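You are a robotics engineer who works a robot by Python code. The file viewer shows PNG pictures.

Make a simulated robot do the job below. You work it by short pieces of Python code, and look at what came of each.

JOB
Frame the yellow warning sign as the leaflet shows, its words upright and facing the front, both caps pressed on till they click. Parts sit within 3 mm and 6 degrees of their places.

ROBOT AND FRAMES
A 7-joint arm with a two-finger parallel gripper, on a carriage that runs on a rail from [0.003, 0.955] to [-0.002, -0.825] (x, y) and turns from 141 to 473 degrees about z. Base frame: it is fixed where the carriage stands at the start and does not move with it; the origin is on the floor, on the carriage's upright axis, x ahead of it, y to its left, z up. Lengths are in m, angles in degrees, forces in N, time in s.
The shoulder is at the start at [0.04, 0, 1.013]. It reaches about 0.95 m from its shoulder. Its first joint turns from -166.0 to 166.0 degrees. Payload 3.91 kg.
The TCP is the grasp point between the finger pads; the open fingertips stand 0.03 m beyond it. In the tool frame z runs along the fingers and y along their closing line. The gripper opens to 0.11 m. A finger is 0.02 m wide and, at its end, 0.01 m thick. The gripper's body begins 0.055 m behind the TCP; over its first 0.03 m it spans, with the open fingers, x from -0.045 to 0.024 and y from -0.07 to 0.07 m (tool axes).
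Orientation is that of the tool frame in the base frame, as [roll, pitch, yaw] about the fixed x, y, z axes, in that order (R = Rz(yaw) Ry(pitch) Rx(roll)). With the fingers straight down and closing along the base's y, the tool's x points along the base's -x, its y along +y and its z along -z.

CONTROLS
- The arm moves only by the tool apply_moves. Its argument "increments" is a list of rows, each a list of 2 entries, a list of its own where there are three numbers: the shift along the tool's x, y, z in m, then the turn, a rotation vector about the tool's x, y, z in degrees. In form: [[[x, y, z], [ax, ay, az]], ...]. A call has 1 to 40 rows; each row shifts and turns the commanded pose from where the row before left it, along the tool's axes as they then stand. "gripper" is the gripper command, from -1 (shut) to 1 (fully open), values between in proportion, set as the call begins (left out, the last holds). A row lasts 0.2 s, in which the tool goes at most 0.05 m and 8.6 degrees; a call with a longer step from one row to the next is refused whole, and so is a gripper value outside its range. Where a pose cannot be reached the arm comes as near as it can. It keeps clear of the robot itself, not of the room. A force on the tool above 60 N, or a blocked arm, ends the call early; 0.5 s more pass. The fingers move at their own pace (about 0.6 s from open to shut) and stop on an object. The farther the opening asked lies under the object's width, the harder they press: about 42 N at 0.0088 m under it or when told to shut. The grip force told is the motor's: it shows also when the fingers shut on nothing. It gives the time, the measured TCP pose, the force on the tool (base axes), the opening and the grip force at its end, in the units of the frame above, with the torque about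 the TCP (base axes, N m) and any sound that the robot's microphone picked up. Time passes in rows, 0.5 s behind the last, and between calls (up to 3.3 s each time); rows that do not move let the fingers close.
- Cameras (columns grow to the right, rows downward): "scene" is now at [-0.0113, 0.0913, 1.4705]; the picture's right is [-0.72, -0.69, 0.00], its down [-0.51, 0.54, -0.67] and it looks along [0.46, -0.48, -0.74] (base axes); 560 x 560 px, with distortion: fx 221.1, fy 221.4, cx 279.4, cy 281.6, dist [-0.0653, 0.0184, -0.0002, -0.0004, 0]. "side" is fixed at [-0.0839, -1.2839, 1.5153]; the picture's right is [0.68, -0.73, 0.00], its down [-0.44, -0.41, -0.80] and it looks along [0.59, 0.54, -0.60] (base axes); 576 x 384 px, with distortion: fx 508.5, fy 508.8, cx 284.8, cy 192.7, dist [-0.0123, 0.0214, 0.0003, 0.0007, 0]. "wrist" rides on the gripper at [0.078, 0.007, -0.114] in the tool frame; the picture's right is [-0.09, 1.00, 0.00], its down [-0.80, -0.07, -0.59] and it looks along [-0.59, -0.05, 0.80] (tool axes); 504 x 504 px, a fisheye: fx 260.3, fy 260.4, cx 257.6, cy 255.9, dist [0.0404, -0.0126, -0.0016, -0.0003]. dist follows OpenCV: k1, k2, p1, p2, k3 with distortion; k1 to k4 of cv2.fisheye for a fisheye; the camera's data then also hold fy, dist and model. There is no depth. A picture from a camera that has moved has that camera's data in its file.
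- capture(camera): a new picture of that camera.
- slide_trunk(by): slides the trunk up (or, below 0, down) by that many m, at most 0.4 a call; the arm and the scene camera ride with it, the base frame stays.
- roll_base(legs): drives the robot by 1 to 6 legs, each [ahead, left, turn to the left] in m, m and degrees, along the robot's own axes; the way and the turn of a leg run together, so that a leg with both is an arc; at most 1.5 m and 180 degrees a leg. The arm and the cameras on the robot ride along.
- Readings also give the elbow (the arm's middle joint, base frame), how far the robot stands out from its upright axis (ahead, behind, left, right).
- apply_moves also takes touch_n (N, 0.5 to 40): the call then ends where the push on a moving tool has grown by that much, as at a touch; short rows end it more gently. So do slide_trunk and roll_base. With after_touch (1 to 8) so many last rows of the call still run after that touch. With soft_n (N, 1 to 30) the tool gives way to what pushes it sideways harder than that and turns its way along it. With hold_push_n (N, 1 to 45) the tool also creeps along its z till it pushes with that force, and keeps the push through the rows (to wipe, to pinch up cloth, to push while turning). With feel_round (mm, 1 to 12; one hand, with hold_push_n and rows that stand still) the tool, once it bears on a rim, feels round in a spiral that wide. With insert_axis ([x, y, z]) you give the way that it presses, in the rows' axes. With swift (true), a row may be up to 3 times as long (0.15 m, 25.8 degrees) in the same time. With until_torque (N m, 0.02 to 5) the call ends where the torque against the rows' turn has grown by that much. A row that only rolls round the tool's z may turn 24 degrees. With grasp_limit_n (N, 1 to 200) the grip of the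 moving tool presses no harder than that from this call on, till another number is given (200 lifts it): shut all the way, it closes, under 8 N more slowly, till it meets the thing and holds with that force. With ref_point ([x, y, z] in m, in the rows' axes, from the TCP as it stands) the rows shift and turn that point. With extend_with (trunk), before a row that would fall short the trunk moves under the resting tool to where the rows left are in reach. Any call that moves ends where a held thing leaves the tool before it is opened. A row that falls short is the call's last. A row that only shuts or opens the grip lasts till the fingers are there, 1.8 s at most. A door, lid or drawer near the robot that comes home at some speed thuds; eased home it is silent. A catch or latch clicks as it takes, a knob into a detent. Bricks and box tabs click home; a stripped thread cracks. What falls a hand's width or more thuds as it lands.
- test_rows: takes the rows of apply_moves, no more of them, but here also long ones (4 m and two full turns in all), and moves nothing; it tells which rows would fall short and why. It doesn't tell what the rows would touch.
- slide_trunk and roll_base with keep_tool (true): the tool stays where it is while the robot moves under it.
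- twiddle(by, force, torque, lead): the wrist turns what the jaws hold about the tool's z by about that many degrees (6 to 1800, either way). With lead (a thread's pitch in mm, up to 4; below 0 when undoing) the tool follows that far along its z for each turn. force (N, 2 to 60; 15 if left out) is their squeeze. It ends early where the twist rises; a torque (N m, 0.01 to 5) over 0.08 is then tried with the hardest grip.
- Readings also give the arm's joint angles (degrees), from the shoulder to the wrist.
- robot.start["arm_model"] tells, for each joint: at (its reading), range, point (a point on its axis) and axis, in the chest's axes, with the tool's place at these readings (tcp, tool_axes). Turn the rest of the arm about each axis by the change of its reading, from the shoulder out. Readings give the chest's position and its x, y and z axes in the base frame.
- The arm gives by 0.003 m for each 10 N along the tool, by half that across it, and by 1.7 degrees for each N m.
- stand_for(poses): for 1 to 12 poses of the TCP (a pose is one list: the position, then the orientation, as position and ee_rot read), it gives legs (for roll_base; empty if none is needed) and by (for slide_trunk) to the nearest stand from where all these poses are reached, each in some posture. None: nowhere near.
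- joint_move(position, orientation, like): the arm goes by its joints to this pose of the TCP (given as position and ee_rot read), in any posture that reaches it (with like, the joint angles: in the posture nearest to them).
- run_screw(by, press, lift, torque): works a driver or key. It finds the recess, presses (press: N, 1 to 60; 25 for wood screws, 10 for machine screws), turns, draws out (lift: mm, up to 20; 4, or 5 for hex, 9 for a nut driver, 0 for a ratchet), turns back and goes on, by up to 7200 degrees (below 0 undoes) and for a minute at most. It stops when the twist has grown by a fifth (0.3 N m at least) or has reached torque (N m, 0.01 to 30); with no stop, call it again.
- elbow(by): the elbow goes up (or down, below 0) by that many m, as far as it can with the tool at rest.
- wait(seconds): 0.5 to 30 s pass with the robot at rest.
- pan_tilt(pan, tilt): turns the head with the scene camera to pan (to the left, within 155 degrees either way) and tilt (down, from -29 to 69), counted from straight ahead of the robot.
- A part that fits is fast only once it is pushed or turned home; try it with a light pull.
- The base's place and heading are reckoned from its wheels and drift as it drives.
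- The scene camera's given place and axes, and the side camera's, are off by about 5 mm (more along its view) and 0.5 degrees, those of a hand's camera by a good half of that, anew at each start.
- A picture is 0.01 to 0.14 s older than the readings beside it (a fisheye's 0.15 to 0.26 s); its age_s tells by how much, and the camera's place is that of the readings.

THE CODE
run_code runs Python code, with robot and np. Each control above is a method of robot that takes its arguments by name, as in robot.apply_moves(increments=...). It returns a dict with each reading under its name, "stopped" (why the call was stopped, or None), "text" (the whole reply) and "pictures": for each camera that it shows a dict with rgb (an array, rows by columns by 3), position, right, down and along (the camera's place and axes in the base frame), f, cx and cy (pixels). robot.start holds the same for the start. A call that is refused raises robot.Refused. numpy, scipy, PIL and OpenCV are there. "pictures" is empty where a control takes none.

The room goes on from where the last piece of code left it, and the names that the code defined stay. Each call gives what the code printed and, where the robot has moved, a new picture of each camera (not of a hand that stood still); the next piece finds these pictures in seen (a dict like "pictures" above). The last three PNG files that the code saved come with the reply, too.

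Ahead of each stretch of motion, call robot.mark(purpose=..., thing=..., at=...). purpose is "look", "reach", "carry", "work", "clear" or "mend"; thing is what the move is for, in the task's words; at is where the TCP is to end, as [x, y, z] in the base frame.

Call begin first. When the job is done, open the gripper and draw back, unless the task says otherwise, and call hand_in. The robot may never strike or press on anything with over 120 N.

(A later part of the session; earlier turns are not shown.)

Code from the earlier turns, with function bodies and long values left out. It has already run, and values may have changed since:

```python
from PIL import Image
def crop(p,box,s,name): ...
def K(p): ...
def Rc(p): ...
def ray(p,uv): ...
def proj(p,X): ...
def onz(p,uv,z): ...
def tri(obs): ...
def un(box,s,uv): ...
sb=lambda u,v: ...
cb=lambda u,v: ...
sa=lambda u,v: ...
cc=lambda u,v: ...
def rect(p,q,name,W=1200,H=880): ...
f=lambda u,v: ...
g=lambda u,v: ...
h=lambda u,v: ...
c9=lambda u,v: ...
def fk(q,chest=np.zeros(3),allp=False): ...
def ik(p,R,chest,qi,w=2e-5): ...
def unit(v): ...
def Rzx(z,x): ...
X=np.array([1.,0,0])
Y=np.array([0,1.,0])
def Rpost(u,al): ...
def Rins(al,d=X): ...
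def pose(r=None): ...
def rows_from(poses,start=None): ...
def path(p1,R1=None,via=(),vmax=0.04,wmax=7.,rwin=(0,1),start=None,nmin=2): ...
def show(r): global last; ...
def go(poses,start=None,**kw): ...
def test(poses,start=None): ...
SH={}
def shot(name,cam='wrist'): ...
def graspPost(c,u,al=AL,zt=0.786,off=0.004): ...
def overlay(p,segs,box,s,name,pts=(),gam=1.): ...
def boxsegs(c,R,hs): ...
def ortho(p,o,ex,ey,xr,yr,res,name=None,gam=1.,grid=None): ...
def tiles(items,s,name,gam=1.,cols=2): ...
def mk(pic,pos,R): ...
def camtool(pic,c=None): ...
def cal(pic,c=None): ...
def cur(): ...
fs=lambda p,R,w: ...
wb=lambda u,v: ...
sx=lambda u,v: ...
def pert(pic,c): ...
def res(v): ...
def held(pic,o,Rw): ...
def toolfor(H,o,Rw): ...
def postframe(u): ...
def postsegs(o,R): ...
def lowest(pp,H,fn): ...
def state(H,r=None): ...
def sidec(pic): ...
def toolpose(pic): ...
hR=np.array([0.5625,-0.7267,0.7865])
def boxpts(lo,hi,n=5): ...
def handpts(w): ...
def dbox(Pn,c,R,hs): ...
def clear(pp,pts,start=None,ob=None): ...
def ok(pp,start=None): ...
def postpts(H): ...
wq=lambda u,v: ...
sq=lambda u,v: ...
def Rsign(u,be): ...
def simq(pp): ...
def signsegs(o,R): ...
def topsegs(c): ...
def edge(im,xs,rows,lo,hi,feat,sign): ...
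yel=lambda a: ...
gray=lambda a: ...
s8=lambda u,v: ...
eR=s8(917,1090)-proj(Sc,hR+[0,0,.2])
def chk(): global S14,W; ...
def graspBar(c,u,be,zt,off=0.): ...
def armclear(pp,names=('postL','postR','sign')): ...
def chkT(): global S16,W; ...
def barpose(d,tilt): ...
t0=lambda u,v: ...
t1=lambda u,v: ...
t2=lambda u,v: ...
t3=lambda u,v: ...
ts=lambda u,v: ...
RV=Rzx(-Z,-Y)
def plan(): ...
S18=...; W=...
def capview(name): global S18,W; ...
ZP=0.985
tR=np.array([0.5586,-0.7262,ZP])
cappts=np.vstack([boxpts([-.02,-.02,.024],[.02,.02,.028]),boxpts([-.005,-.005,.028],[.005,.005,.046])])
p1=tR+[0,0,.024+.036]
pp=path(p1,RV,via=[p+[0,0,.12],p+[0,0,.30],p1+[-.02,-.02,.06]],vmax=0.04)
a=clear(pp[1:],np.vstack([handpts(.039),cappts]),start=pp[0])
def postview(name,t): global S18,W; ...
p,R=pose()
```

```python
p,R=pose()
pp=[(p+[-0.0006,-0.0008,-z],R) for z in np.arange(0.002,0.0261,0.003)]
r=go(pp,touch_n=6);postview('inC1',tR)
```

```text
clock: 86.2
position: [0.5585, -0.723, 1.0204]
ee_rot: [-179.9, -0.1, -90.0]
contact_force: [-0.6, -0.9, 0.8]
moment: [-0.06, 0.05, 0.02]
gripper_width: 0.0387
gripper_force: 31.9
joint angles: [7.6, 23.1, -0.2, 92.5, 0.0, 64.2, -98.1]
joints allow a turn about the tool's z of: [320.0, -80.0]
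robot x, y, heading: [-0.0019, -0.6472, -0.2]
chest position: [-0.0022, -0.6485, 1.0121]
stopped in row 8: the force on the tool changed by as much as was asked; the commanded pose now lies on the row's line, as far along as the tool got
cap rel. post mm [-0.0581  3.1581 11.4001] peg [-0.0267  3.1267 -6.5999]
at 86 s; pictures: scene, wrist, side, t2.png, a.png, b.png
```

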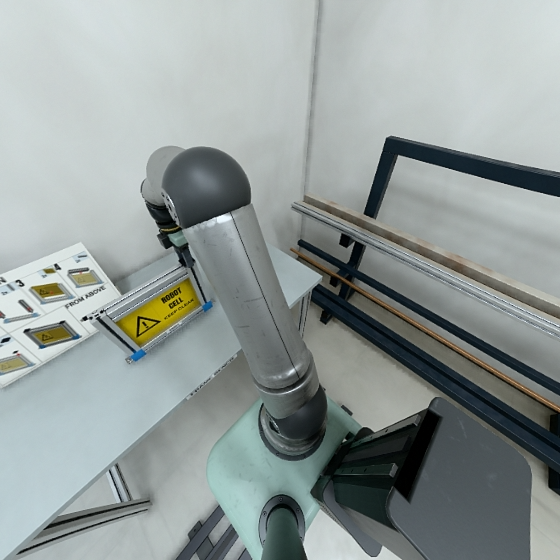

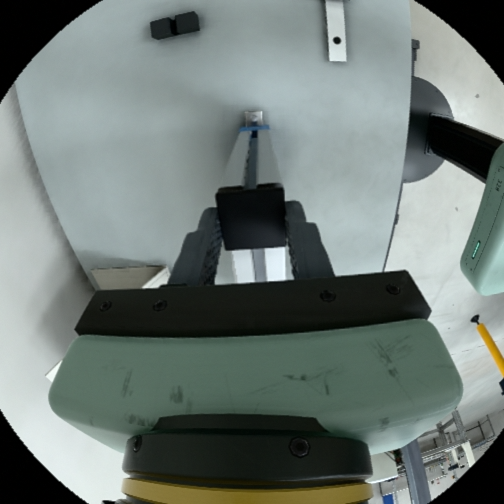

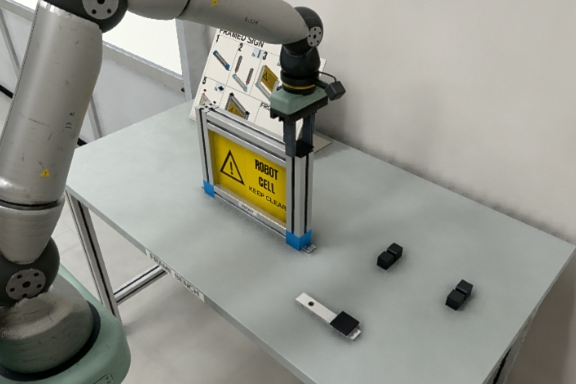

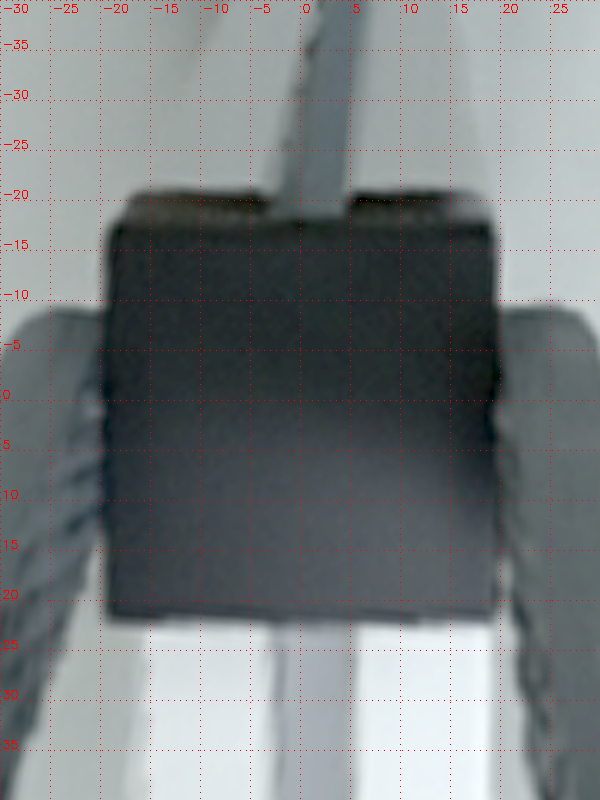

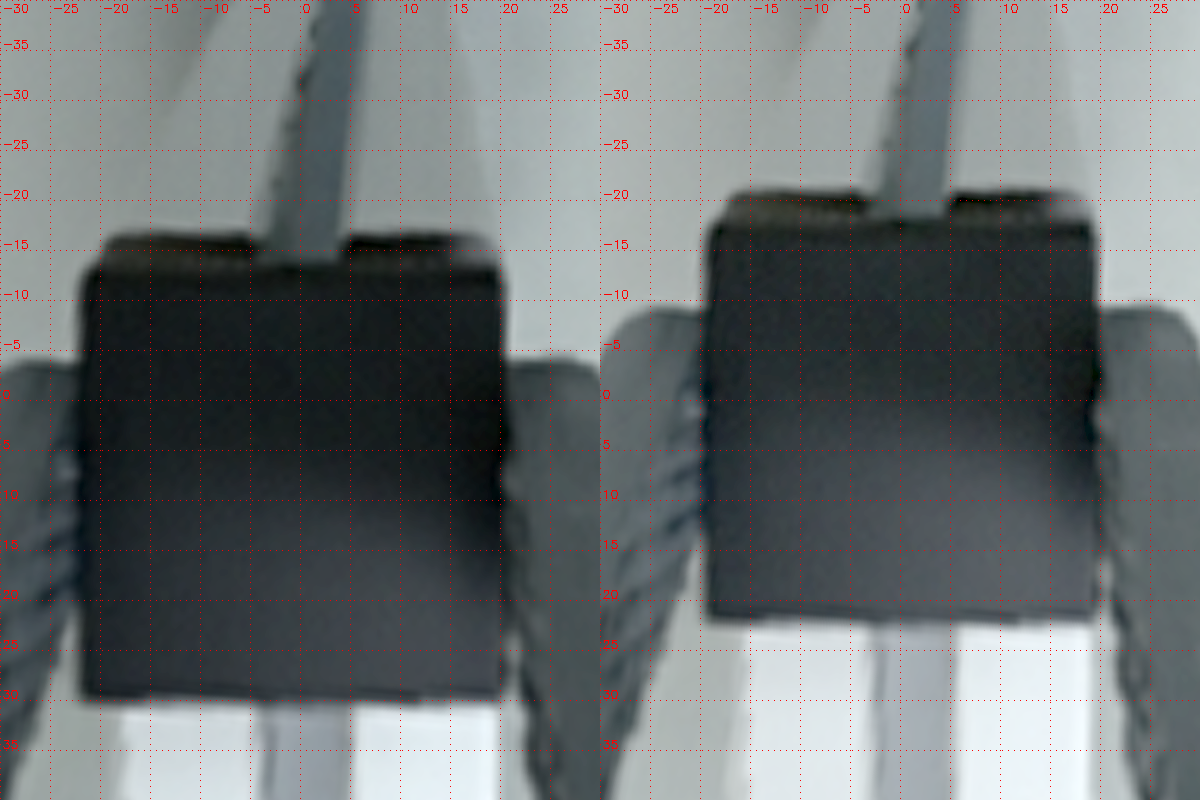

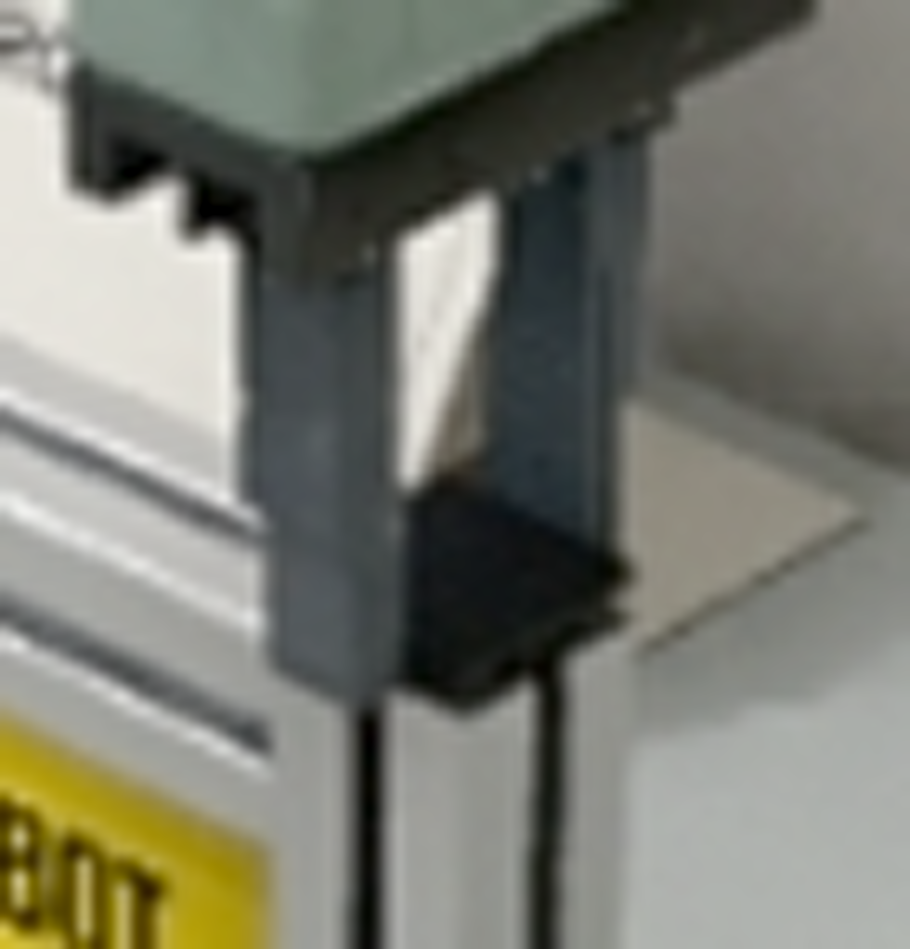

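```python
p,R=pose()
robot.mark(purpose='work',thing='first cap',at=(p-[0,0,.006]).tolist())
pp=[(p+[0,0,-z],R) for z in np.arange(0.002,0.0141,0.002)]
r=go(pp,touch_n=22);postview('inC1b',tR)
```

```text
clock: 88.0
position: [0.5589, -0.7233, 1.0203]
ee_rot: [179.8, 0.0, -89.9]
contact_force: [0.0, -0.6, 1.8]
moment: [0.01, 0.07, -0.02]
gripper_width: 0.0387
gripper_force: 32.5
joint angles: [7.8, 23.3, -0.1, 92.3, 0.0, 64.5, -98.2]
joints allow a turn about the tool's z of: [320.0, -80.0]
robot x, y, heading: [-0.0019, -0.6472, -0.2]
chest position: [-0.0023, -0.6484, 1.0119]
stopped in row 7: the force on the tool changed by as much as was asked; the commanded pose now lies on the row's line, as far along as the tool got
cap rel. post mm [ 0.2162  2.8999 11.3001] peg [ 0.1534  2.8997 -6.6997]
at 88 s; pictures: scene, wrist, side, t2.png, a.png, b.png
```

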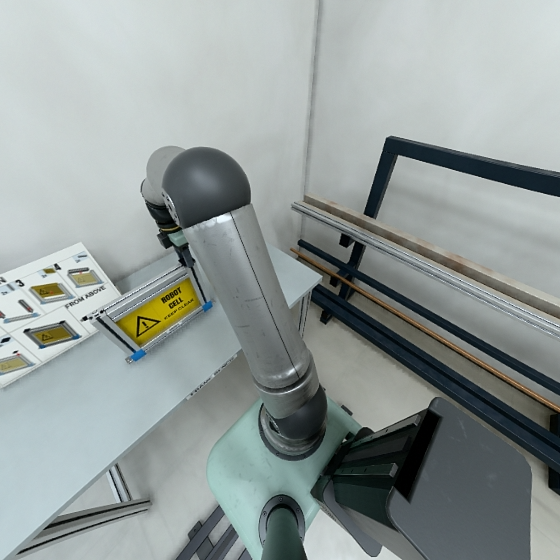

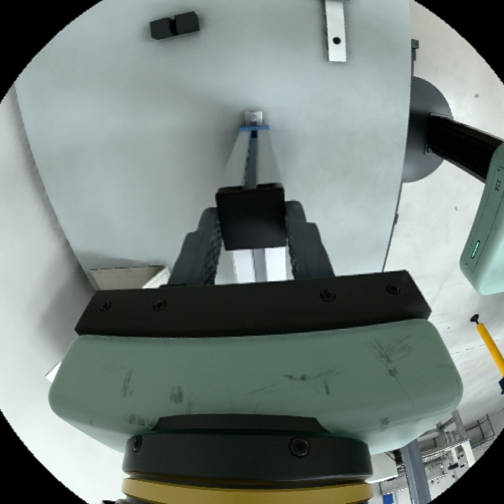

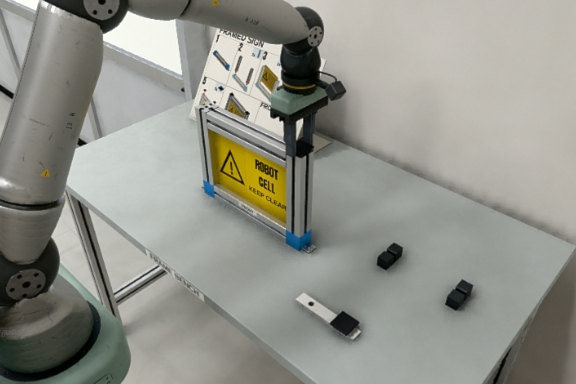

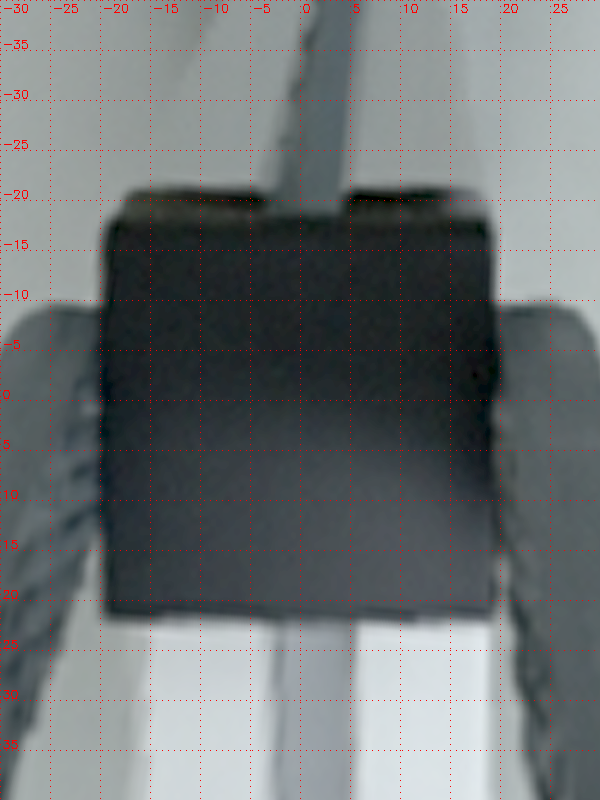

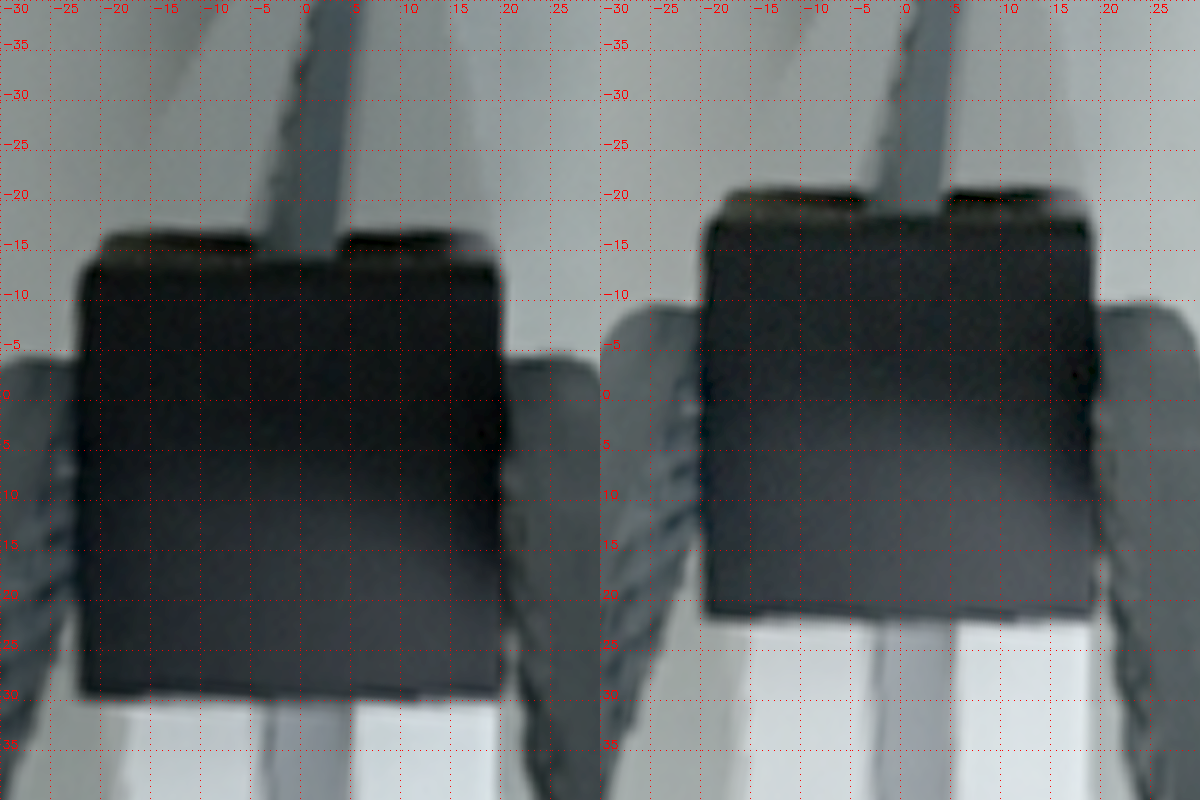

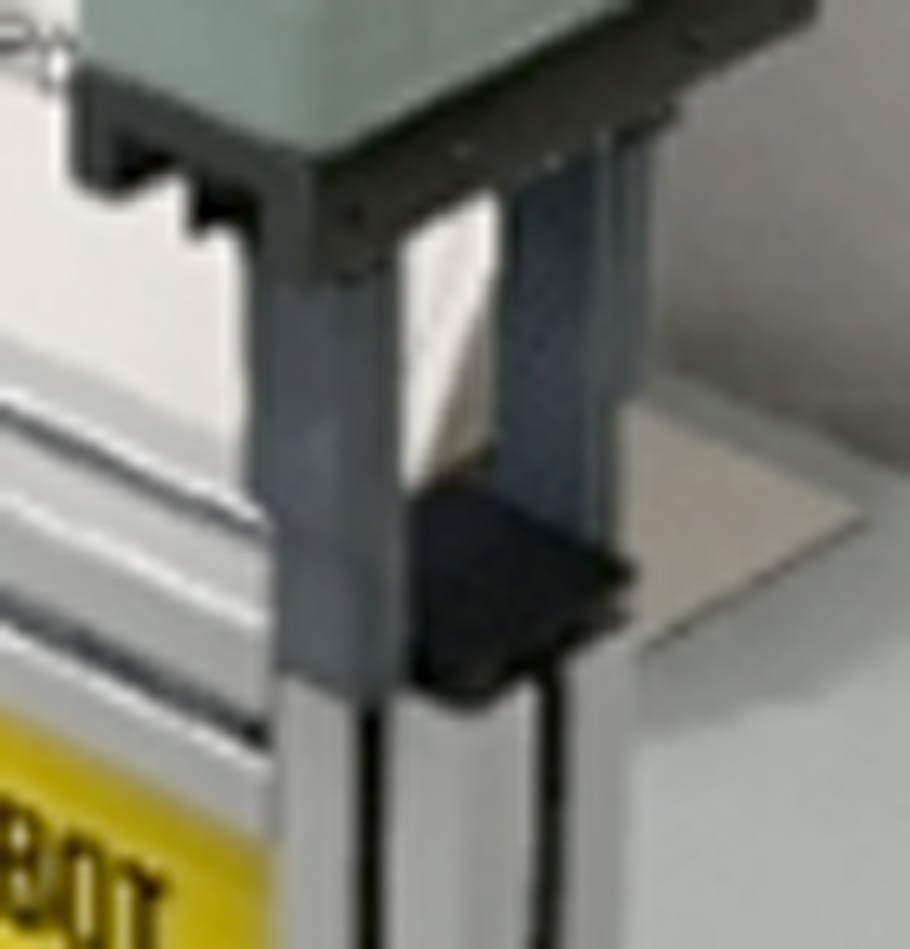

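```python
C19=shot('scene19','scene')
tiles([(S18,(290,285,330,325)),(W,(317,22,357,62)),(C19,(238,278,278,318)),(C19,(168,240,208,280))],14,'a.png',gam=0.5)
p,R=pose();dd=(hR+[0,0,.2])-(tR+[0.0003,0.003,0.001])
Sc=sidec(S18);Sc['cx']=Sc['cx']+eR[0];Sc['cy']=Sc['cy']+eR[1]
overlay(Sc,fs(p+dd,R,.039)+topsegs(hR+[0,0,.2]),(272,120,332,175),18,'b.png',gam=0.5)
crop(SH['inL'],(395,135,465,205),14,'c.png')
```

```text
at 88 s; pictures: a.png, b.png, c.png
```

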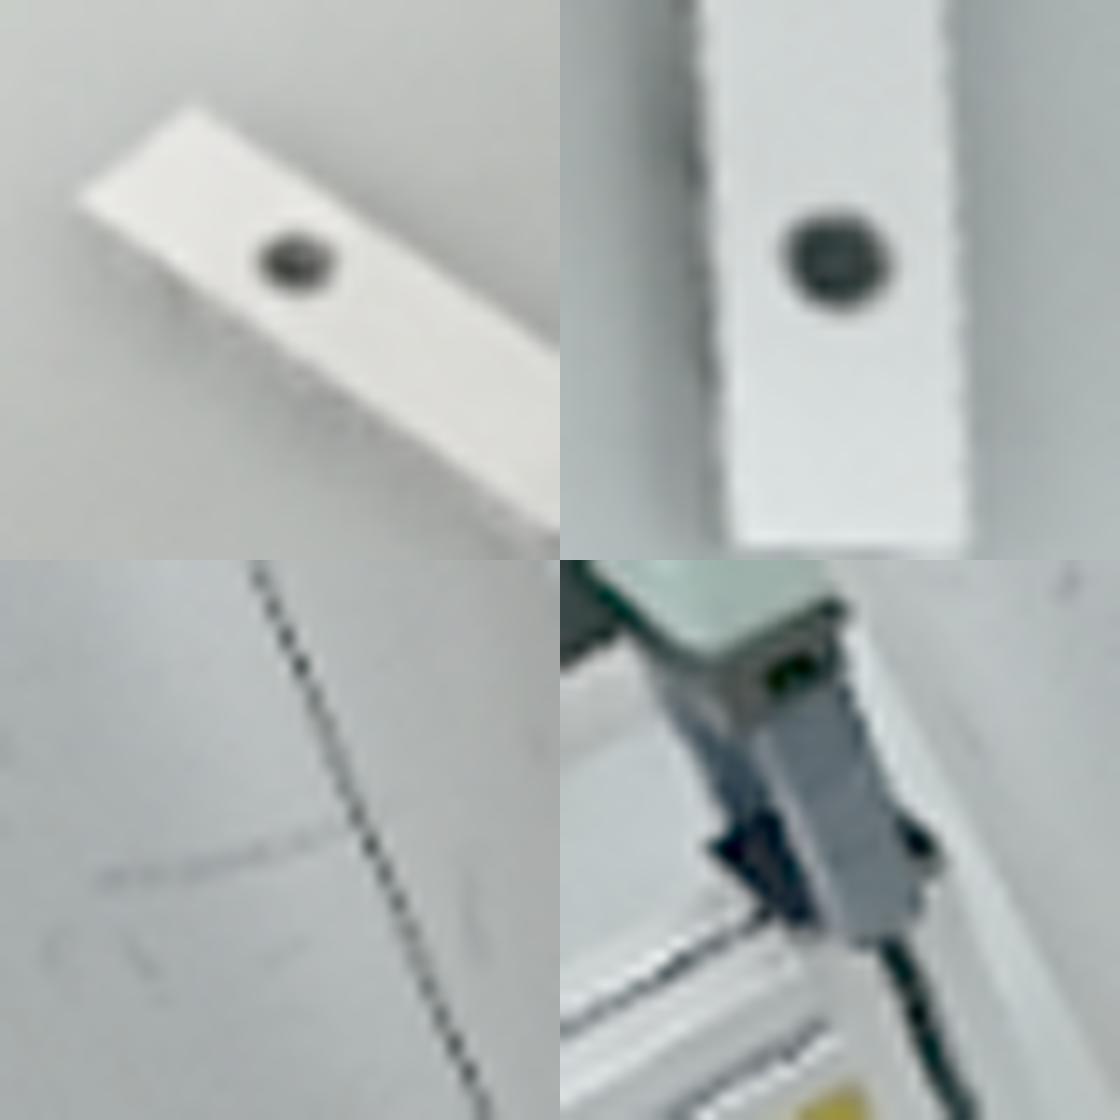

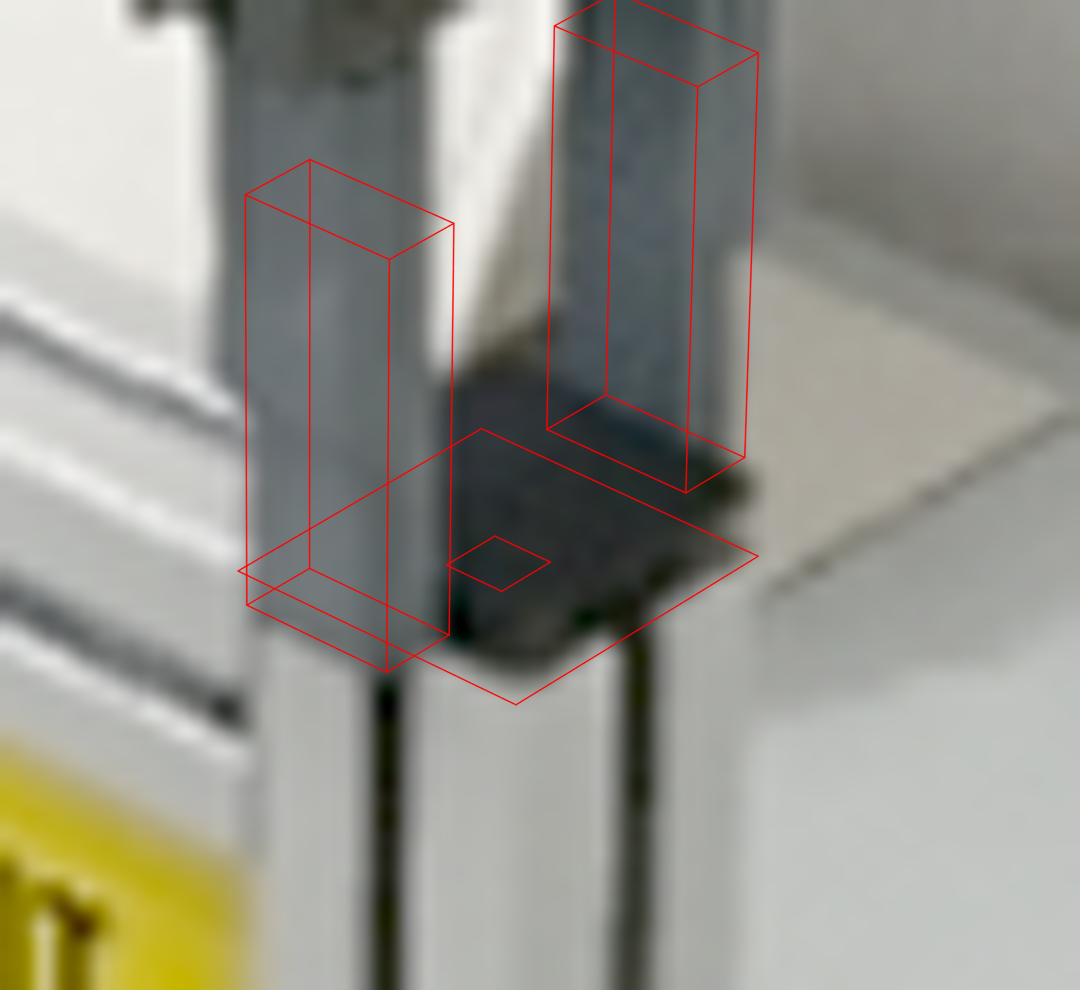

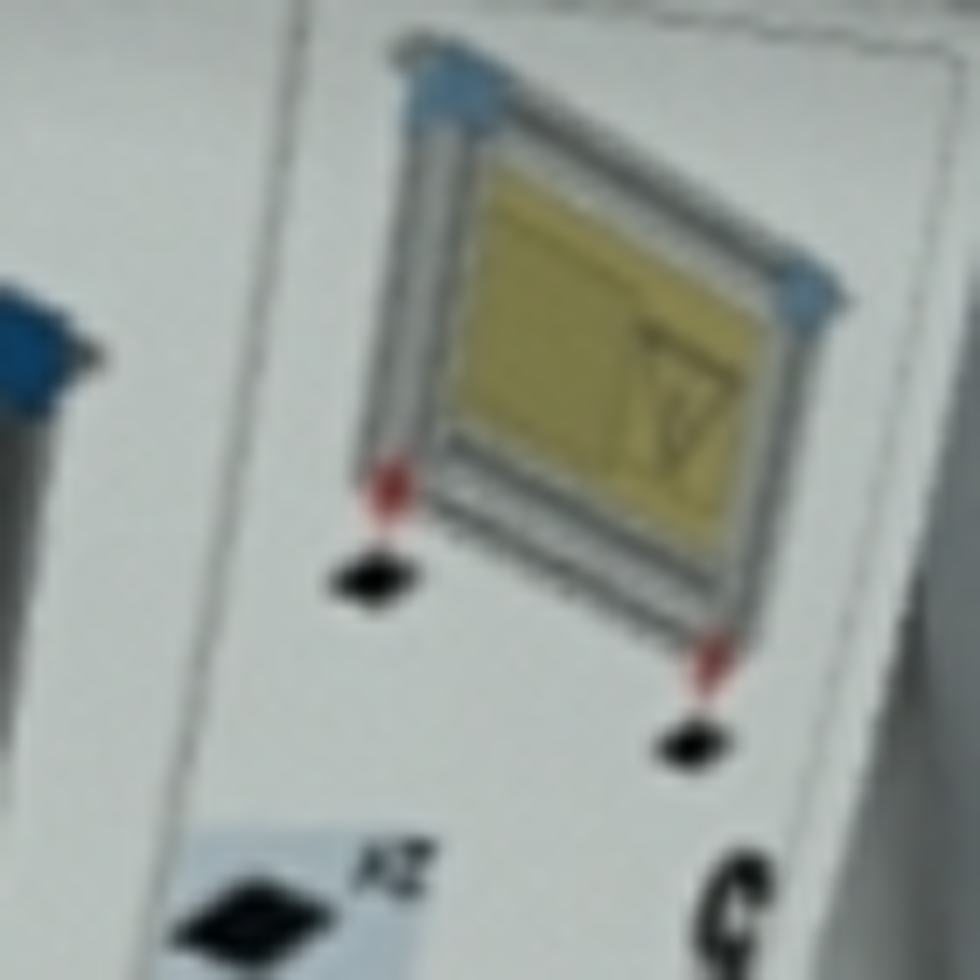

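```python
Z0=[[0,0,0],[0,0,0]]
r=show(robot.apply_moves(increments=[Z0]*3,hold_push_n=30,feel_round=2,grasp_limit_n=200));postview('inC1c',tR)
```

```text
clock: 105.0
position: [0.5595, -0.7253, 1.021]
ee_rot: [180.0, 0.0, -90.2]
contact_force: [-1.5, 1.8, 8.0]
mean force: [-0.74, -0.11, 7.87]
moment: [0.06, 0.17, 0.07]
gripper_width: 0.0386
gripper_force: 41.4
joint angles: [8.5, 23.4, 0.9, 92.2, -0.5, 64.4, -97.7]
joints allow a turn about the tool's z of: [320.0, -80.0]
the tool went since the first touch: [0.0009, -0.0003, 0.0001]
robot x, y, heading: [-0.0019, -0.6472, -0.2]
chest position: [-0.002, -0.6492, 1.0127]
cap rel. post mm [ 0.9  0.9 12. ] peg [ 0.9  0.9 -6. ]
at 105 s; pictures: scene, wrist, side, t2.png, a.png, b.png
```

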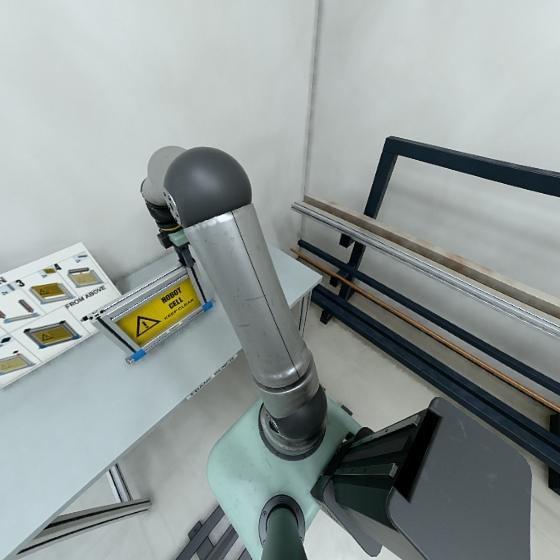

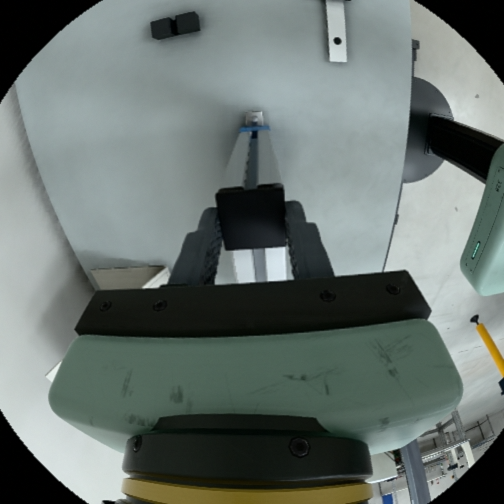

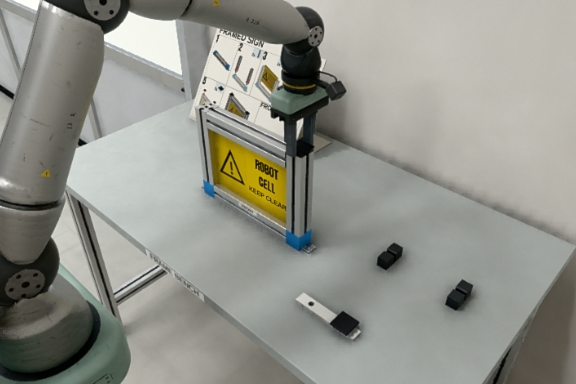

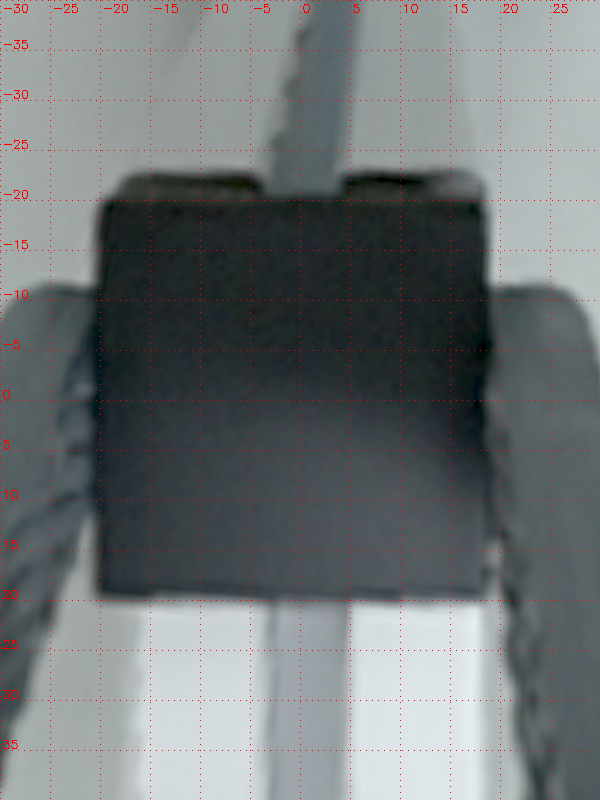

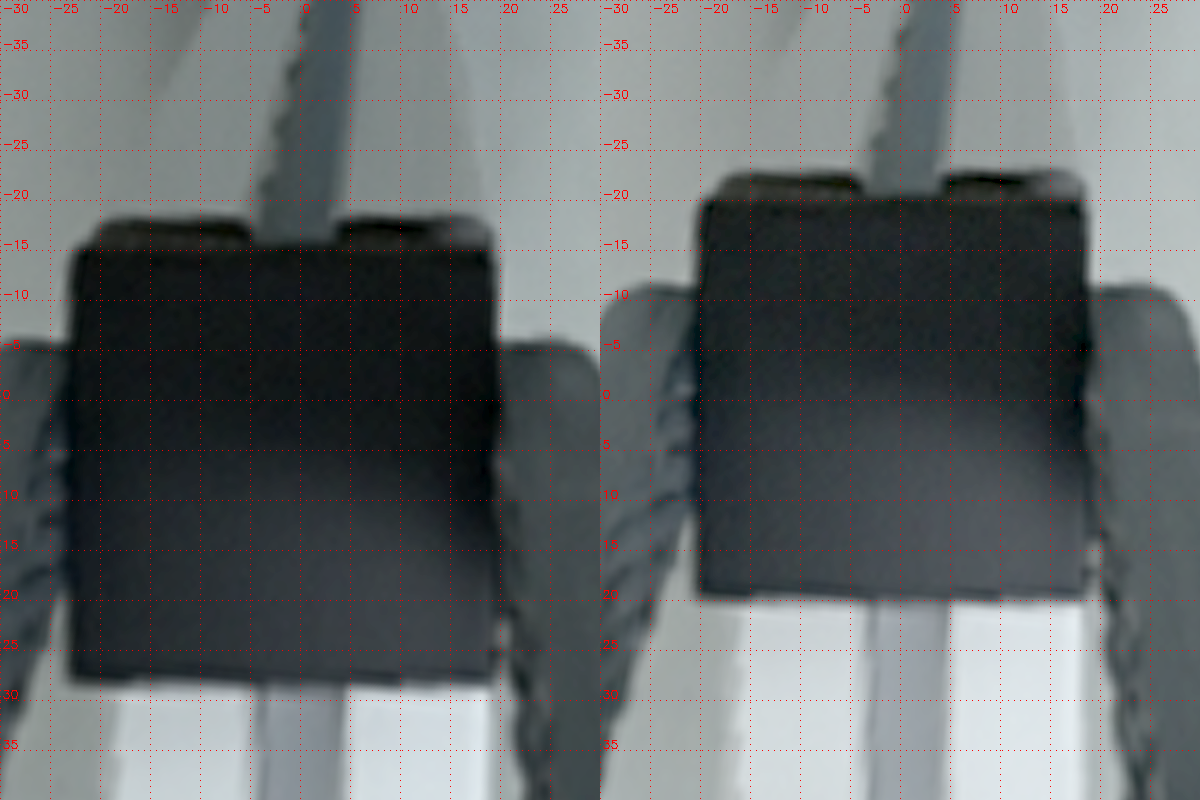

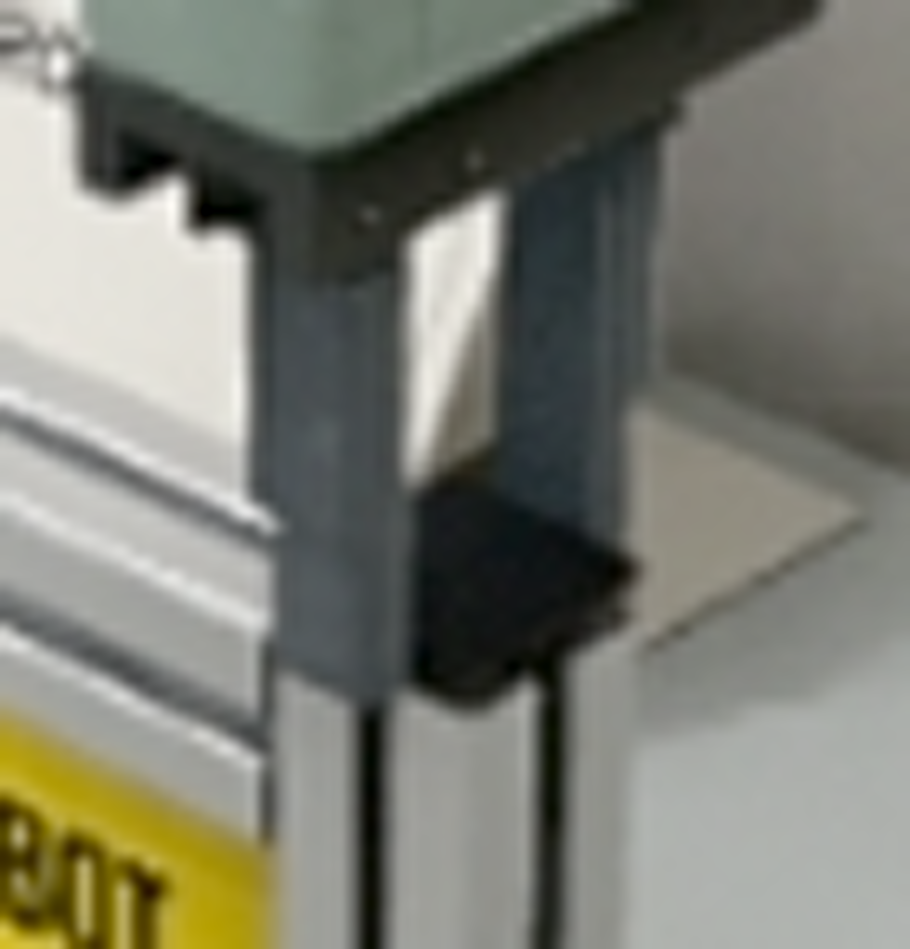

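```python
p,R=pose()
robot.mark(purpose='mend',thing='first cap',at=(p+[-0.0004,0.0016,0.001]).tolist())
r=go([(p+[0,0,0.002],R),(p+[0,0.0004,0.0035],R),(p+[-0.0004,0.0016,0.0035],R)]);postview('inC1d',tR)
```

```text
clock: 105.8
position: [0.5603, -0.7263, 1.0209]
ee_rot: [180.0, 0.0, -90.2]
contact_force: [0.1, 0.4, 0.9]
moment: [0.05, -0.02, 0.02]
gripper_width: 0.0386
gripper_force: 41.2
joint angles: [8.6, 23.3, 1.0, 92.2, -0.5, 64.5, -97.7]
joints allow a turn about the tool's z of: [320.0, -80.0]
robot x, y, heading: [-0.0019, -0.6472, -0.2]
chest position: [-0.0016, -0.6493, 1.0126]
cap rel. post mm [ 1.7 -0.1 11.9] peg [ 1.7 -0.1 -6.1]
at 106 s; pictures: scene, wrist, side, t2.png, a.png, b.png
```

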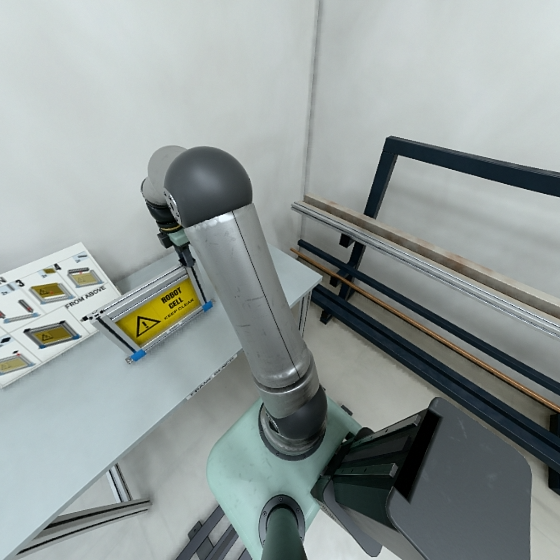

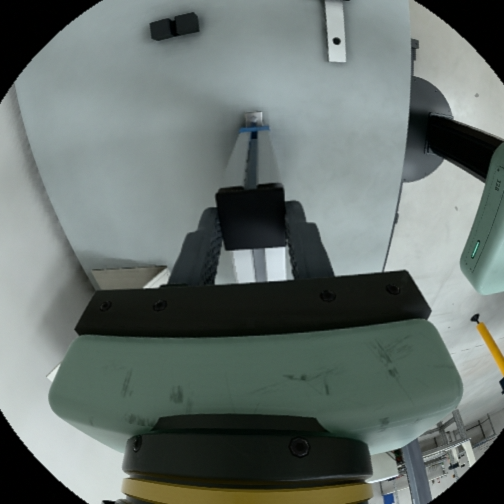

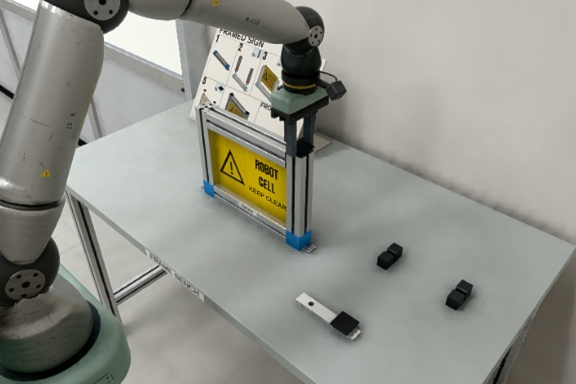

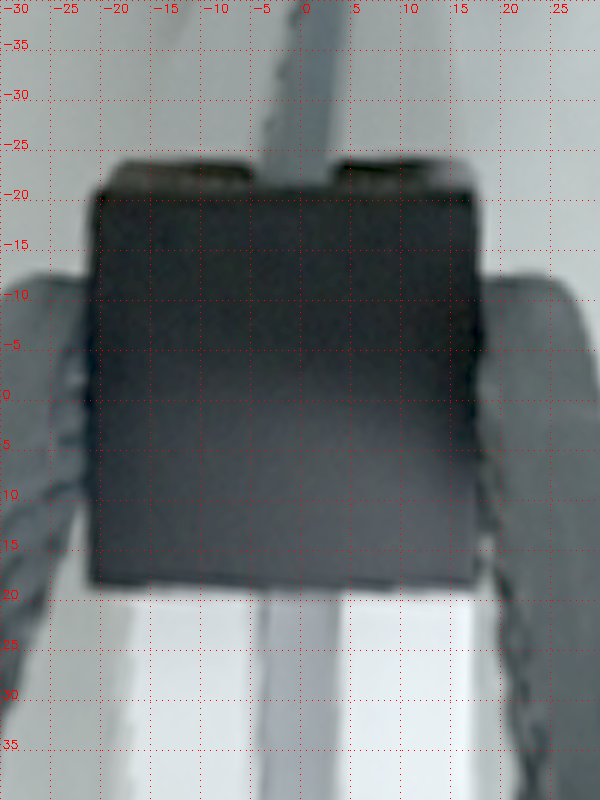

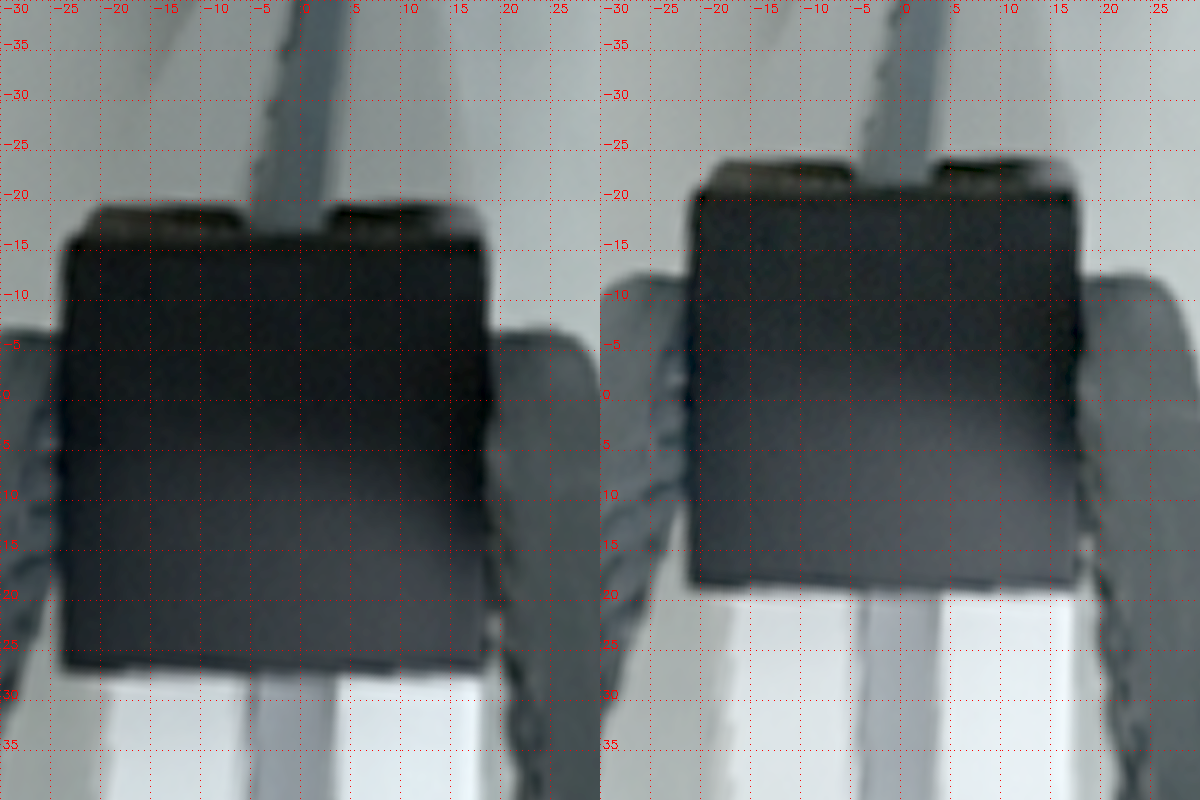

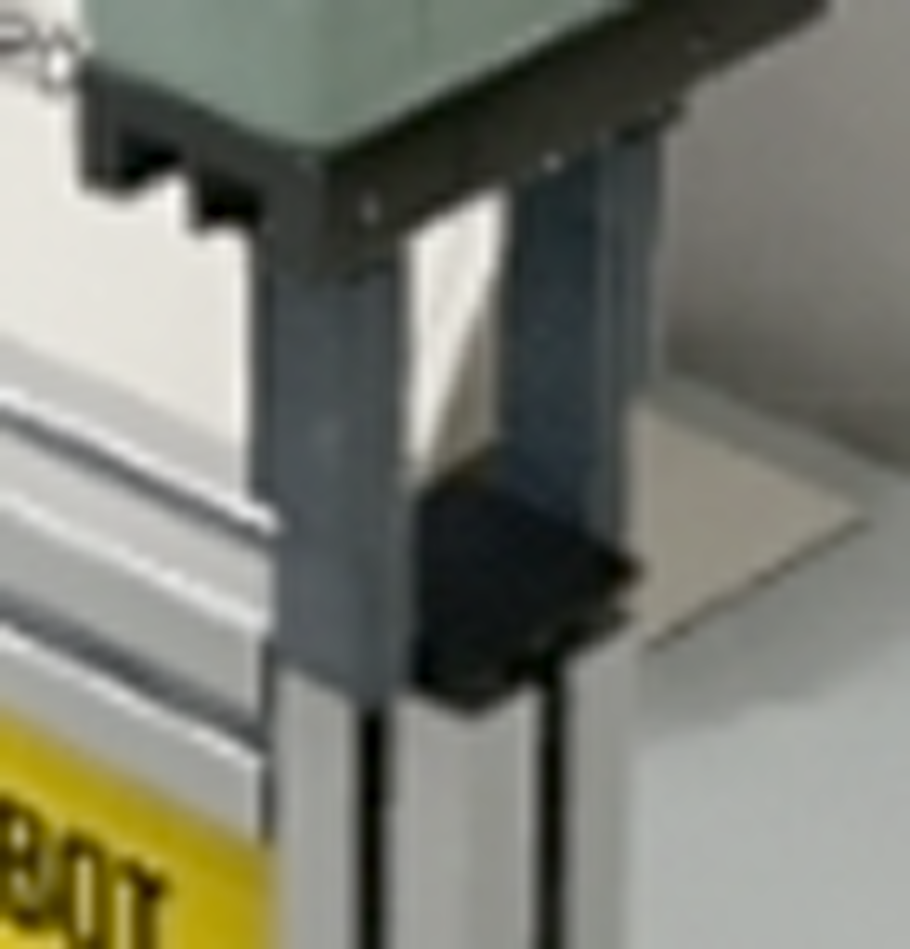

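```python
p,R=pose()
r=go([(p+[-0.0007,0.0013,0.0005],R),(p+[-0.0014,0.0026,0.0005],R)]);postview('inC1e',tR)
```

```text
clock: 106.5
position: [0.5581, -0.7222, 1.0211]
ee_rot: [-179.9, -0.1, -90.2]
contact_force: [-0.1, -1.7, 0.0]
moment: [-0.04, -0.03, 0.01]
gripper_width: 0.0386
gripper_force: 41.4
joint angles: [8.3, 23.0, 1.0, 92.6, -0.7, 64.3, -97.3]
joints allow a turn about the tool's z of: [320.0, -80.0]
robot x, y, heading: [-0.0019, -0.6472, -0.2]
chest position: [-0.0016, -0.6494, 1.0126]
cap rel. post mm [-0.4583  3.958  12.1001] peg [-0.427   3.9264 -5.8999]
at 106 s; pictures: scene, wrist, side, t2.png, a.png, b.png
```

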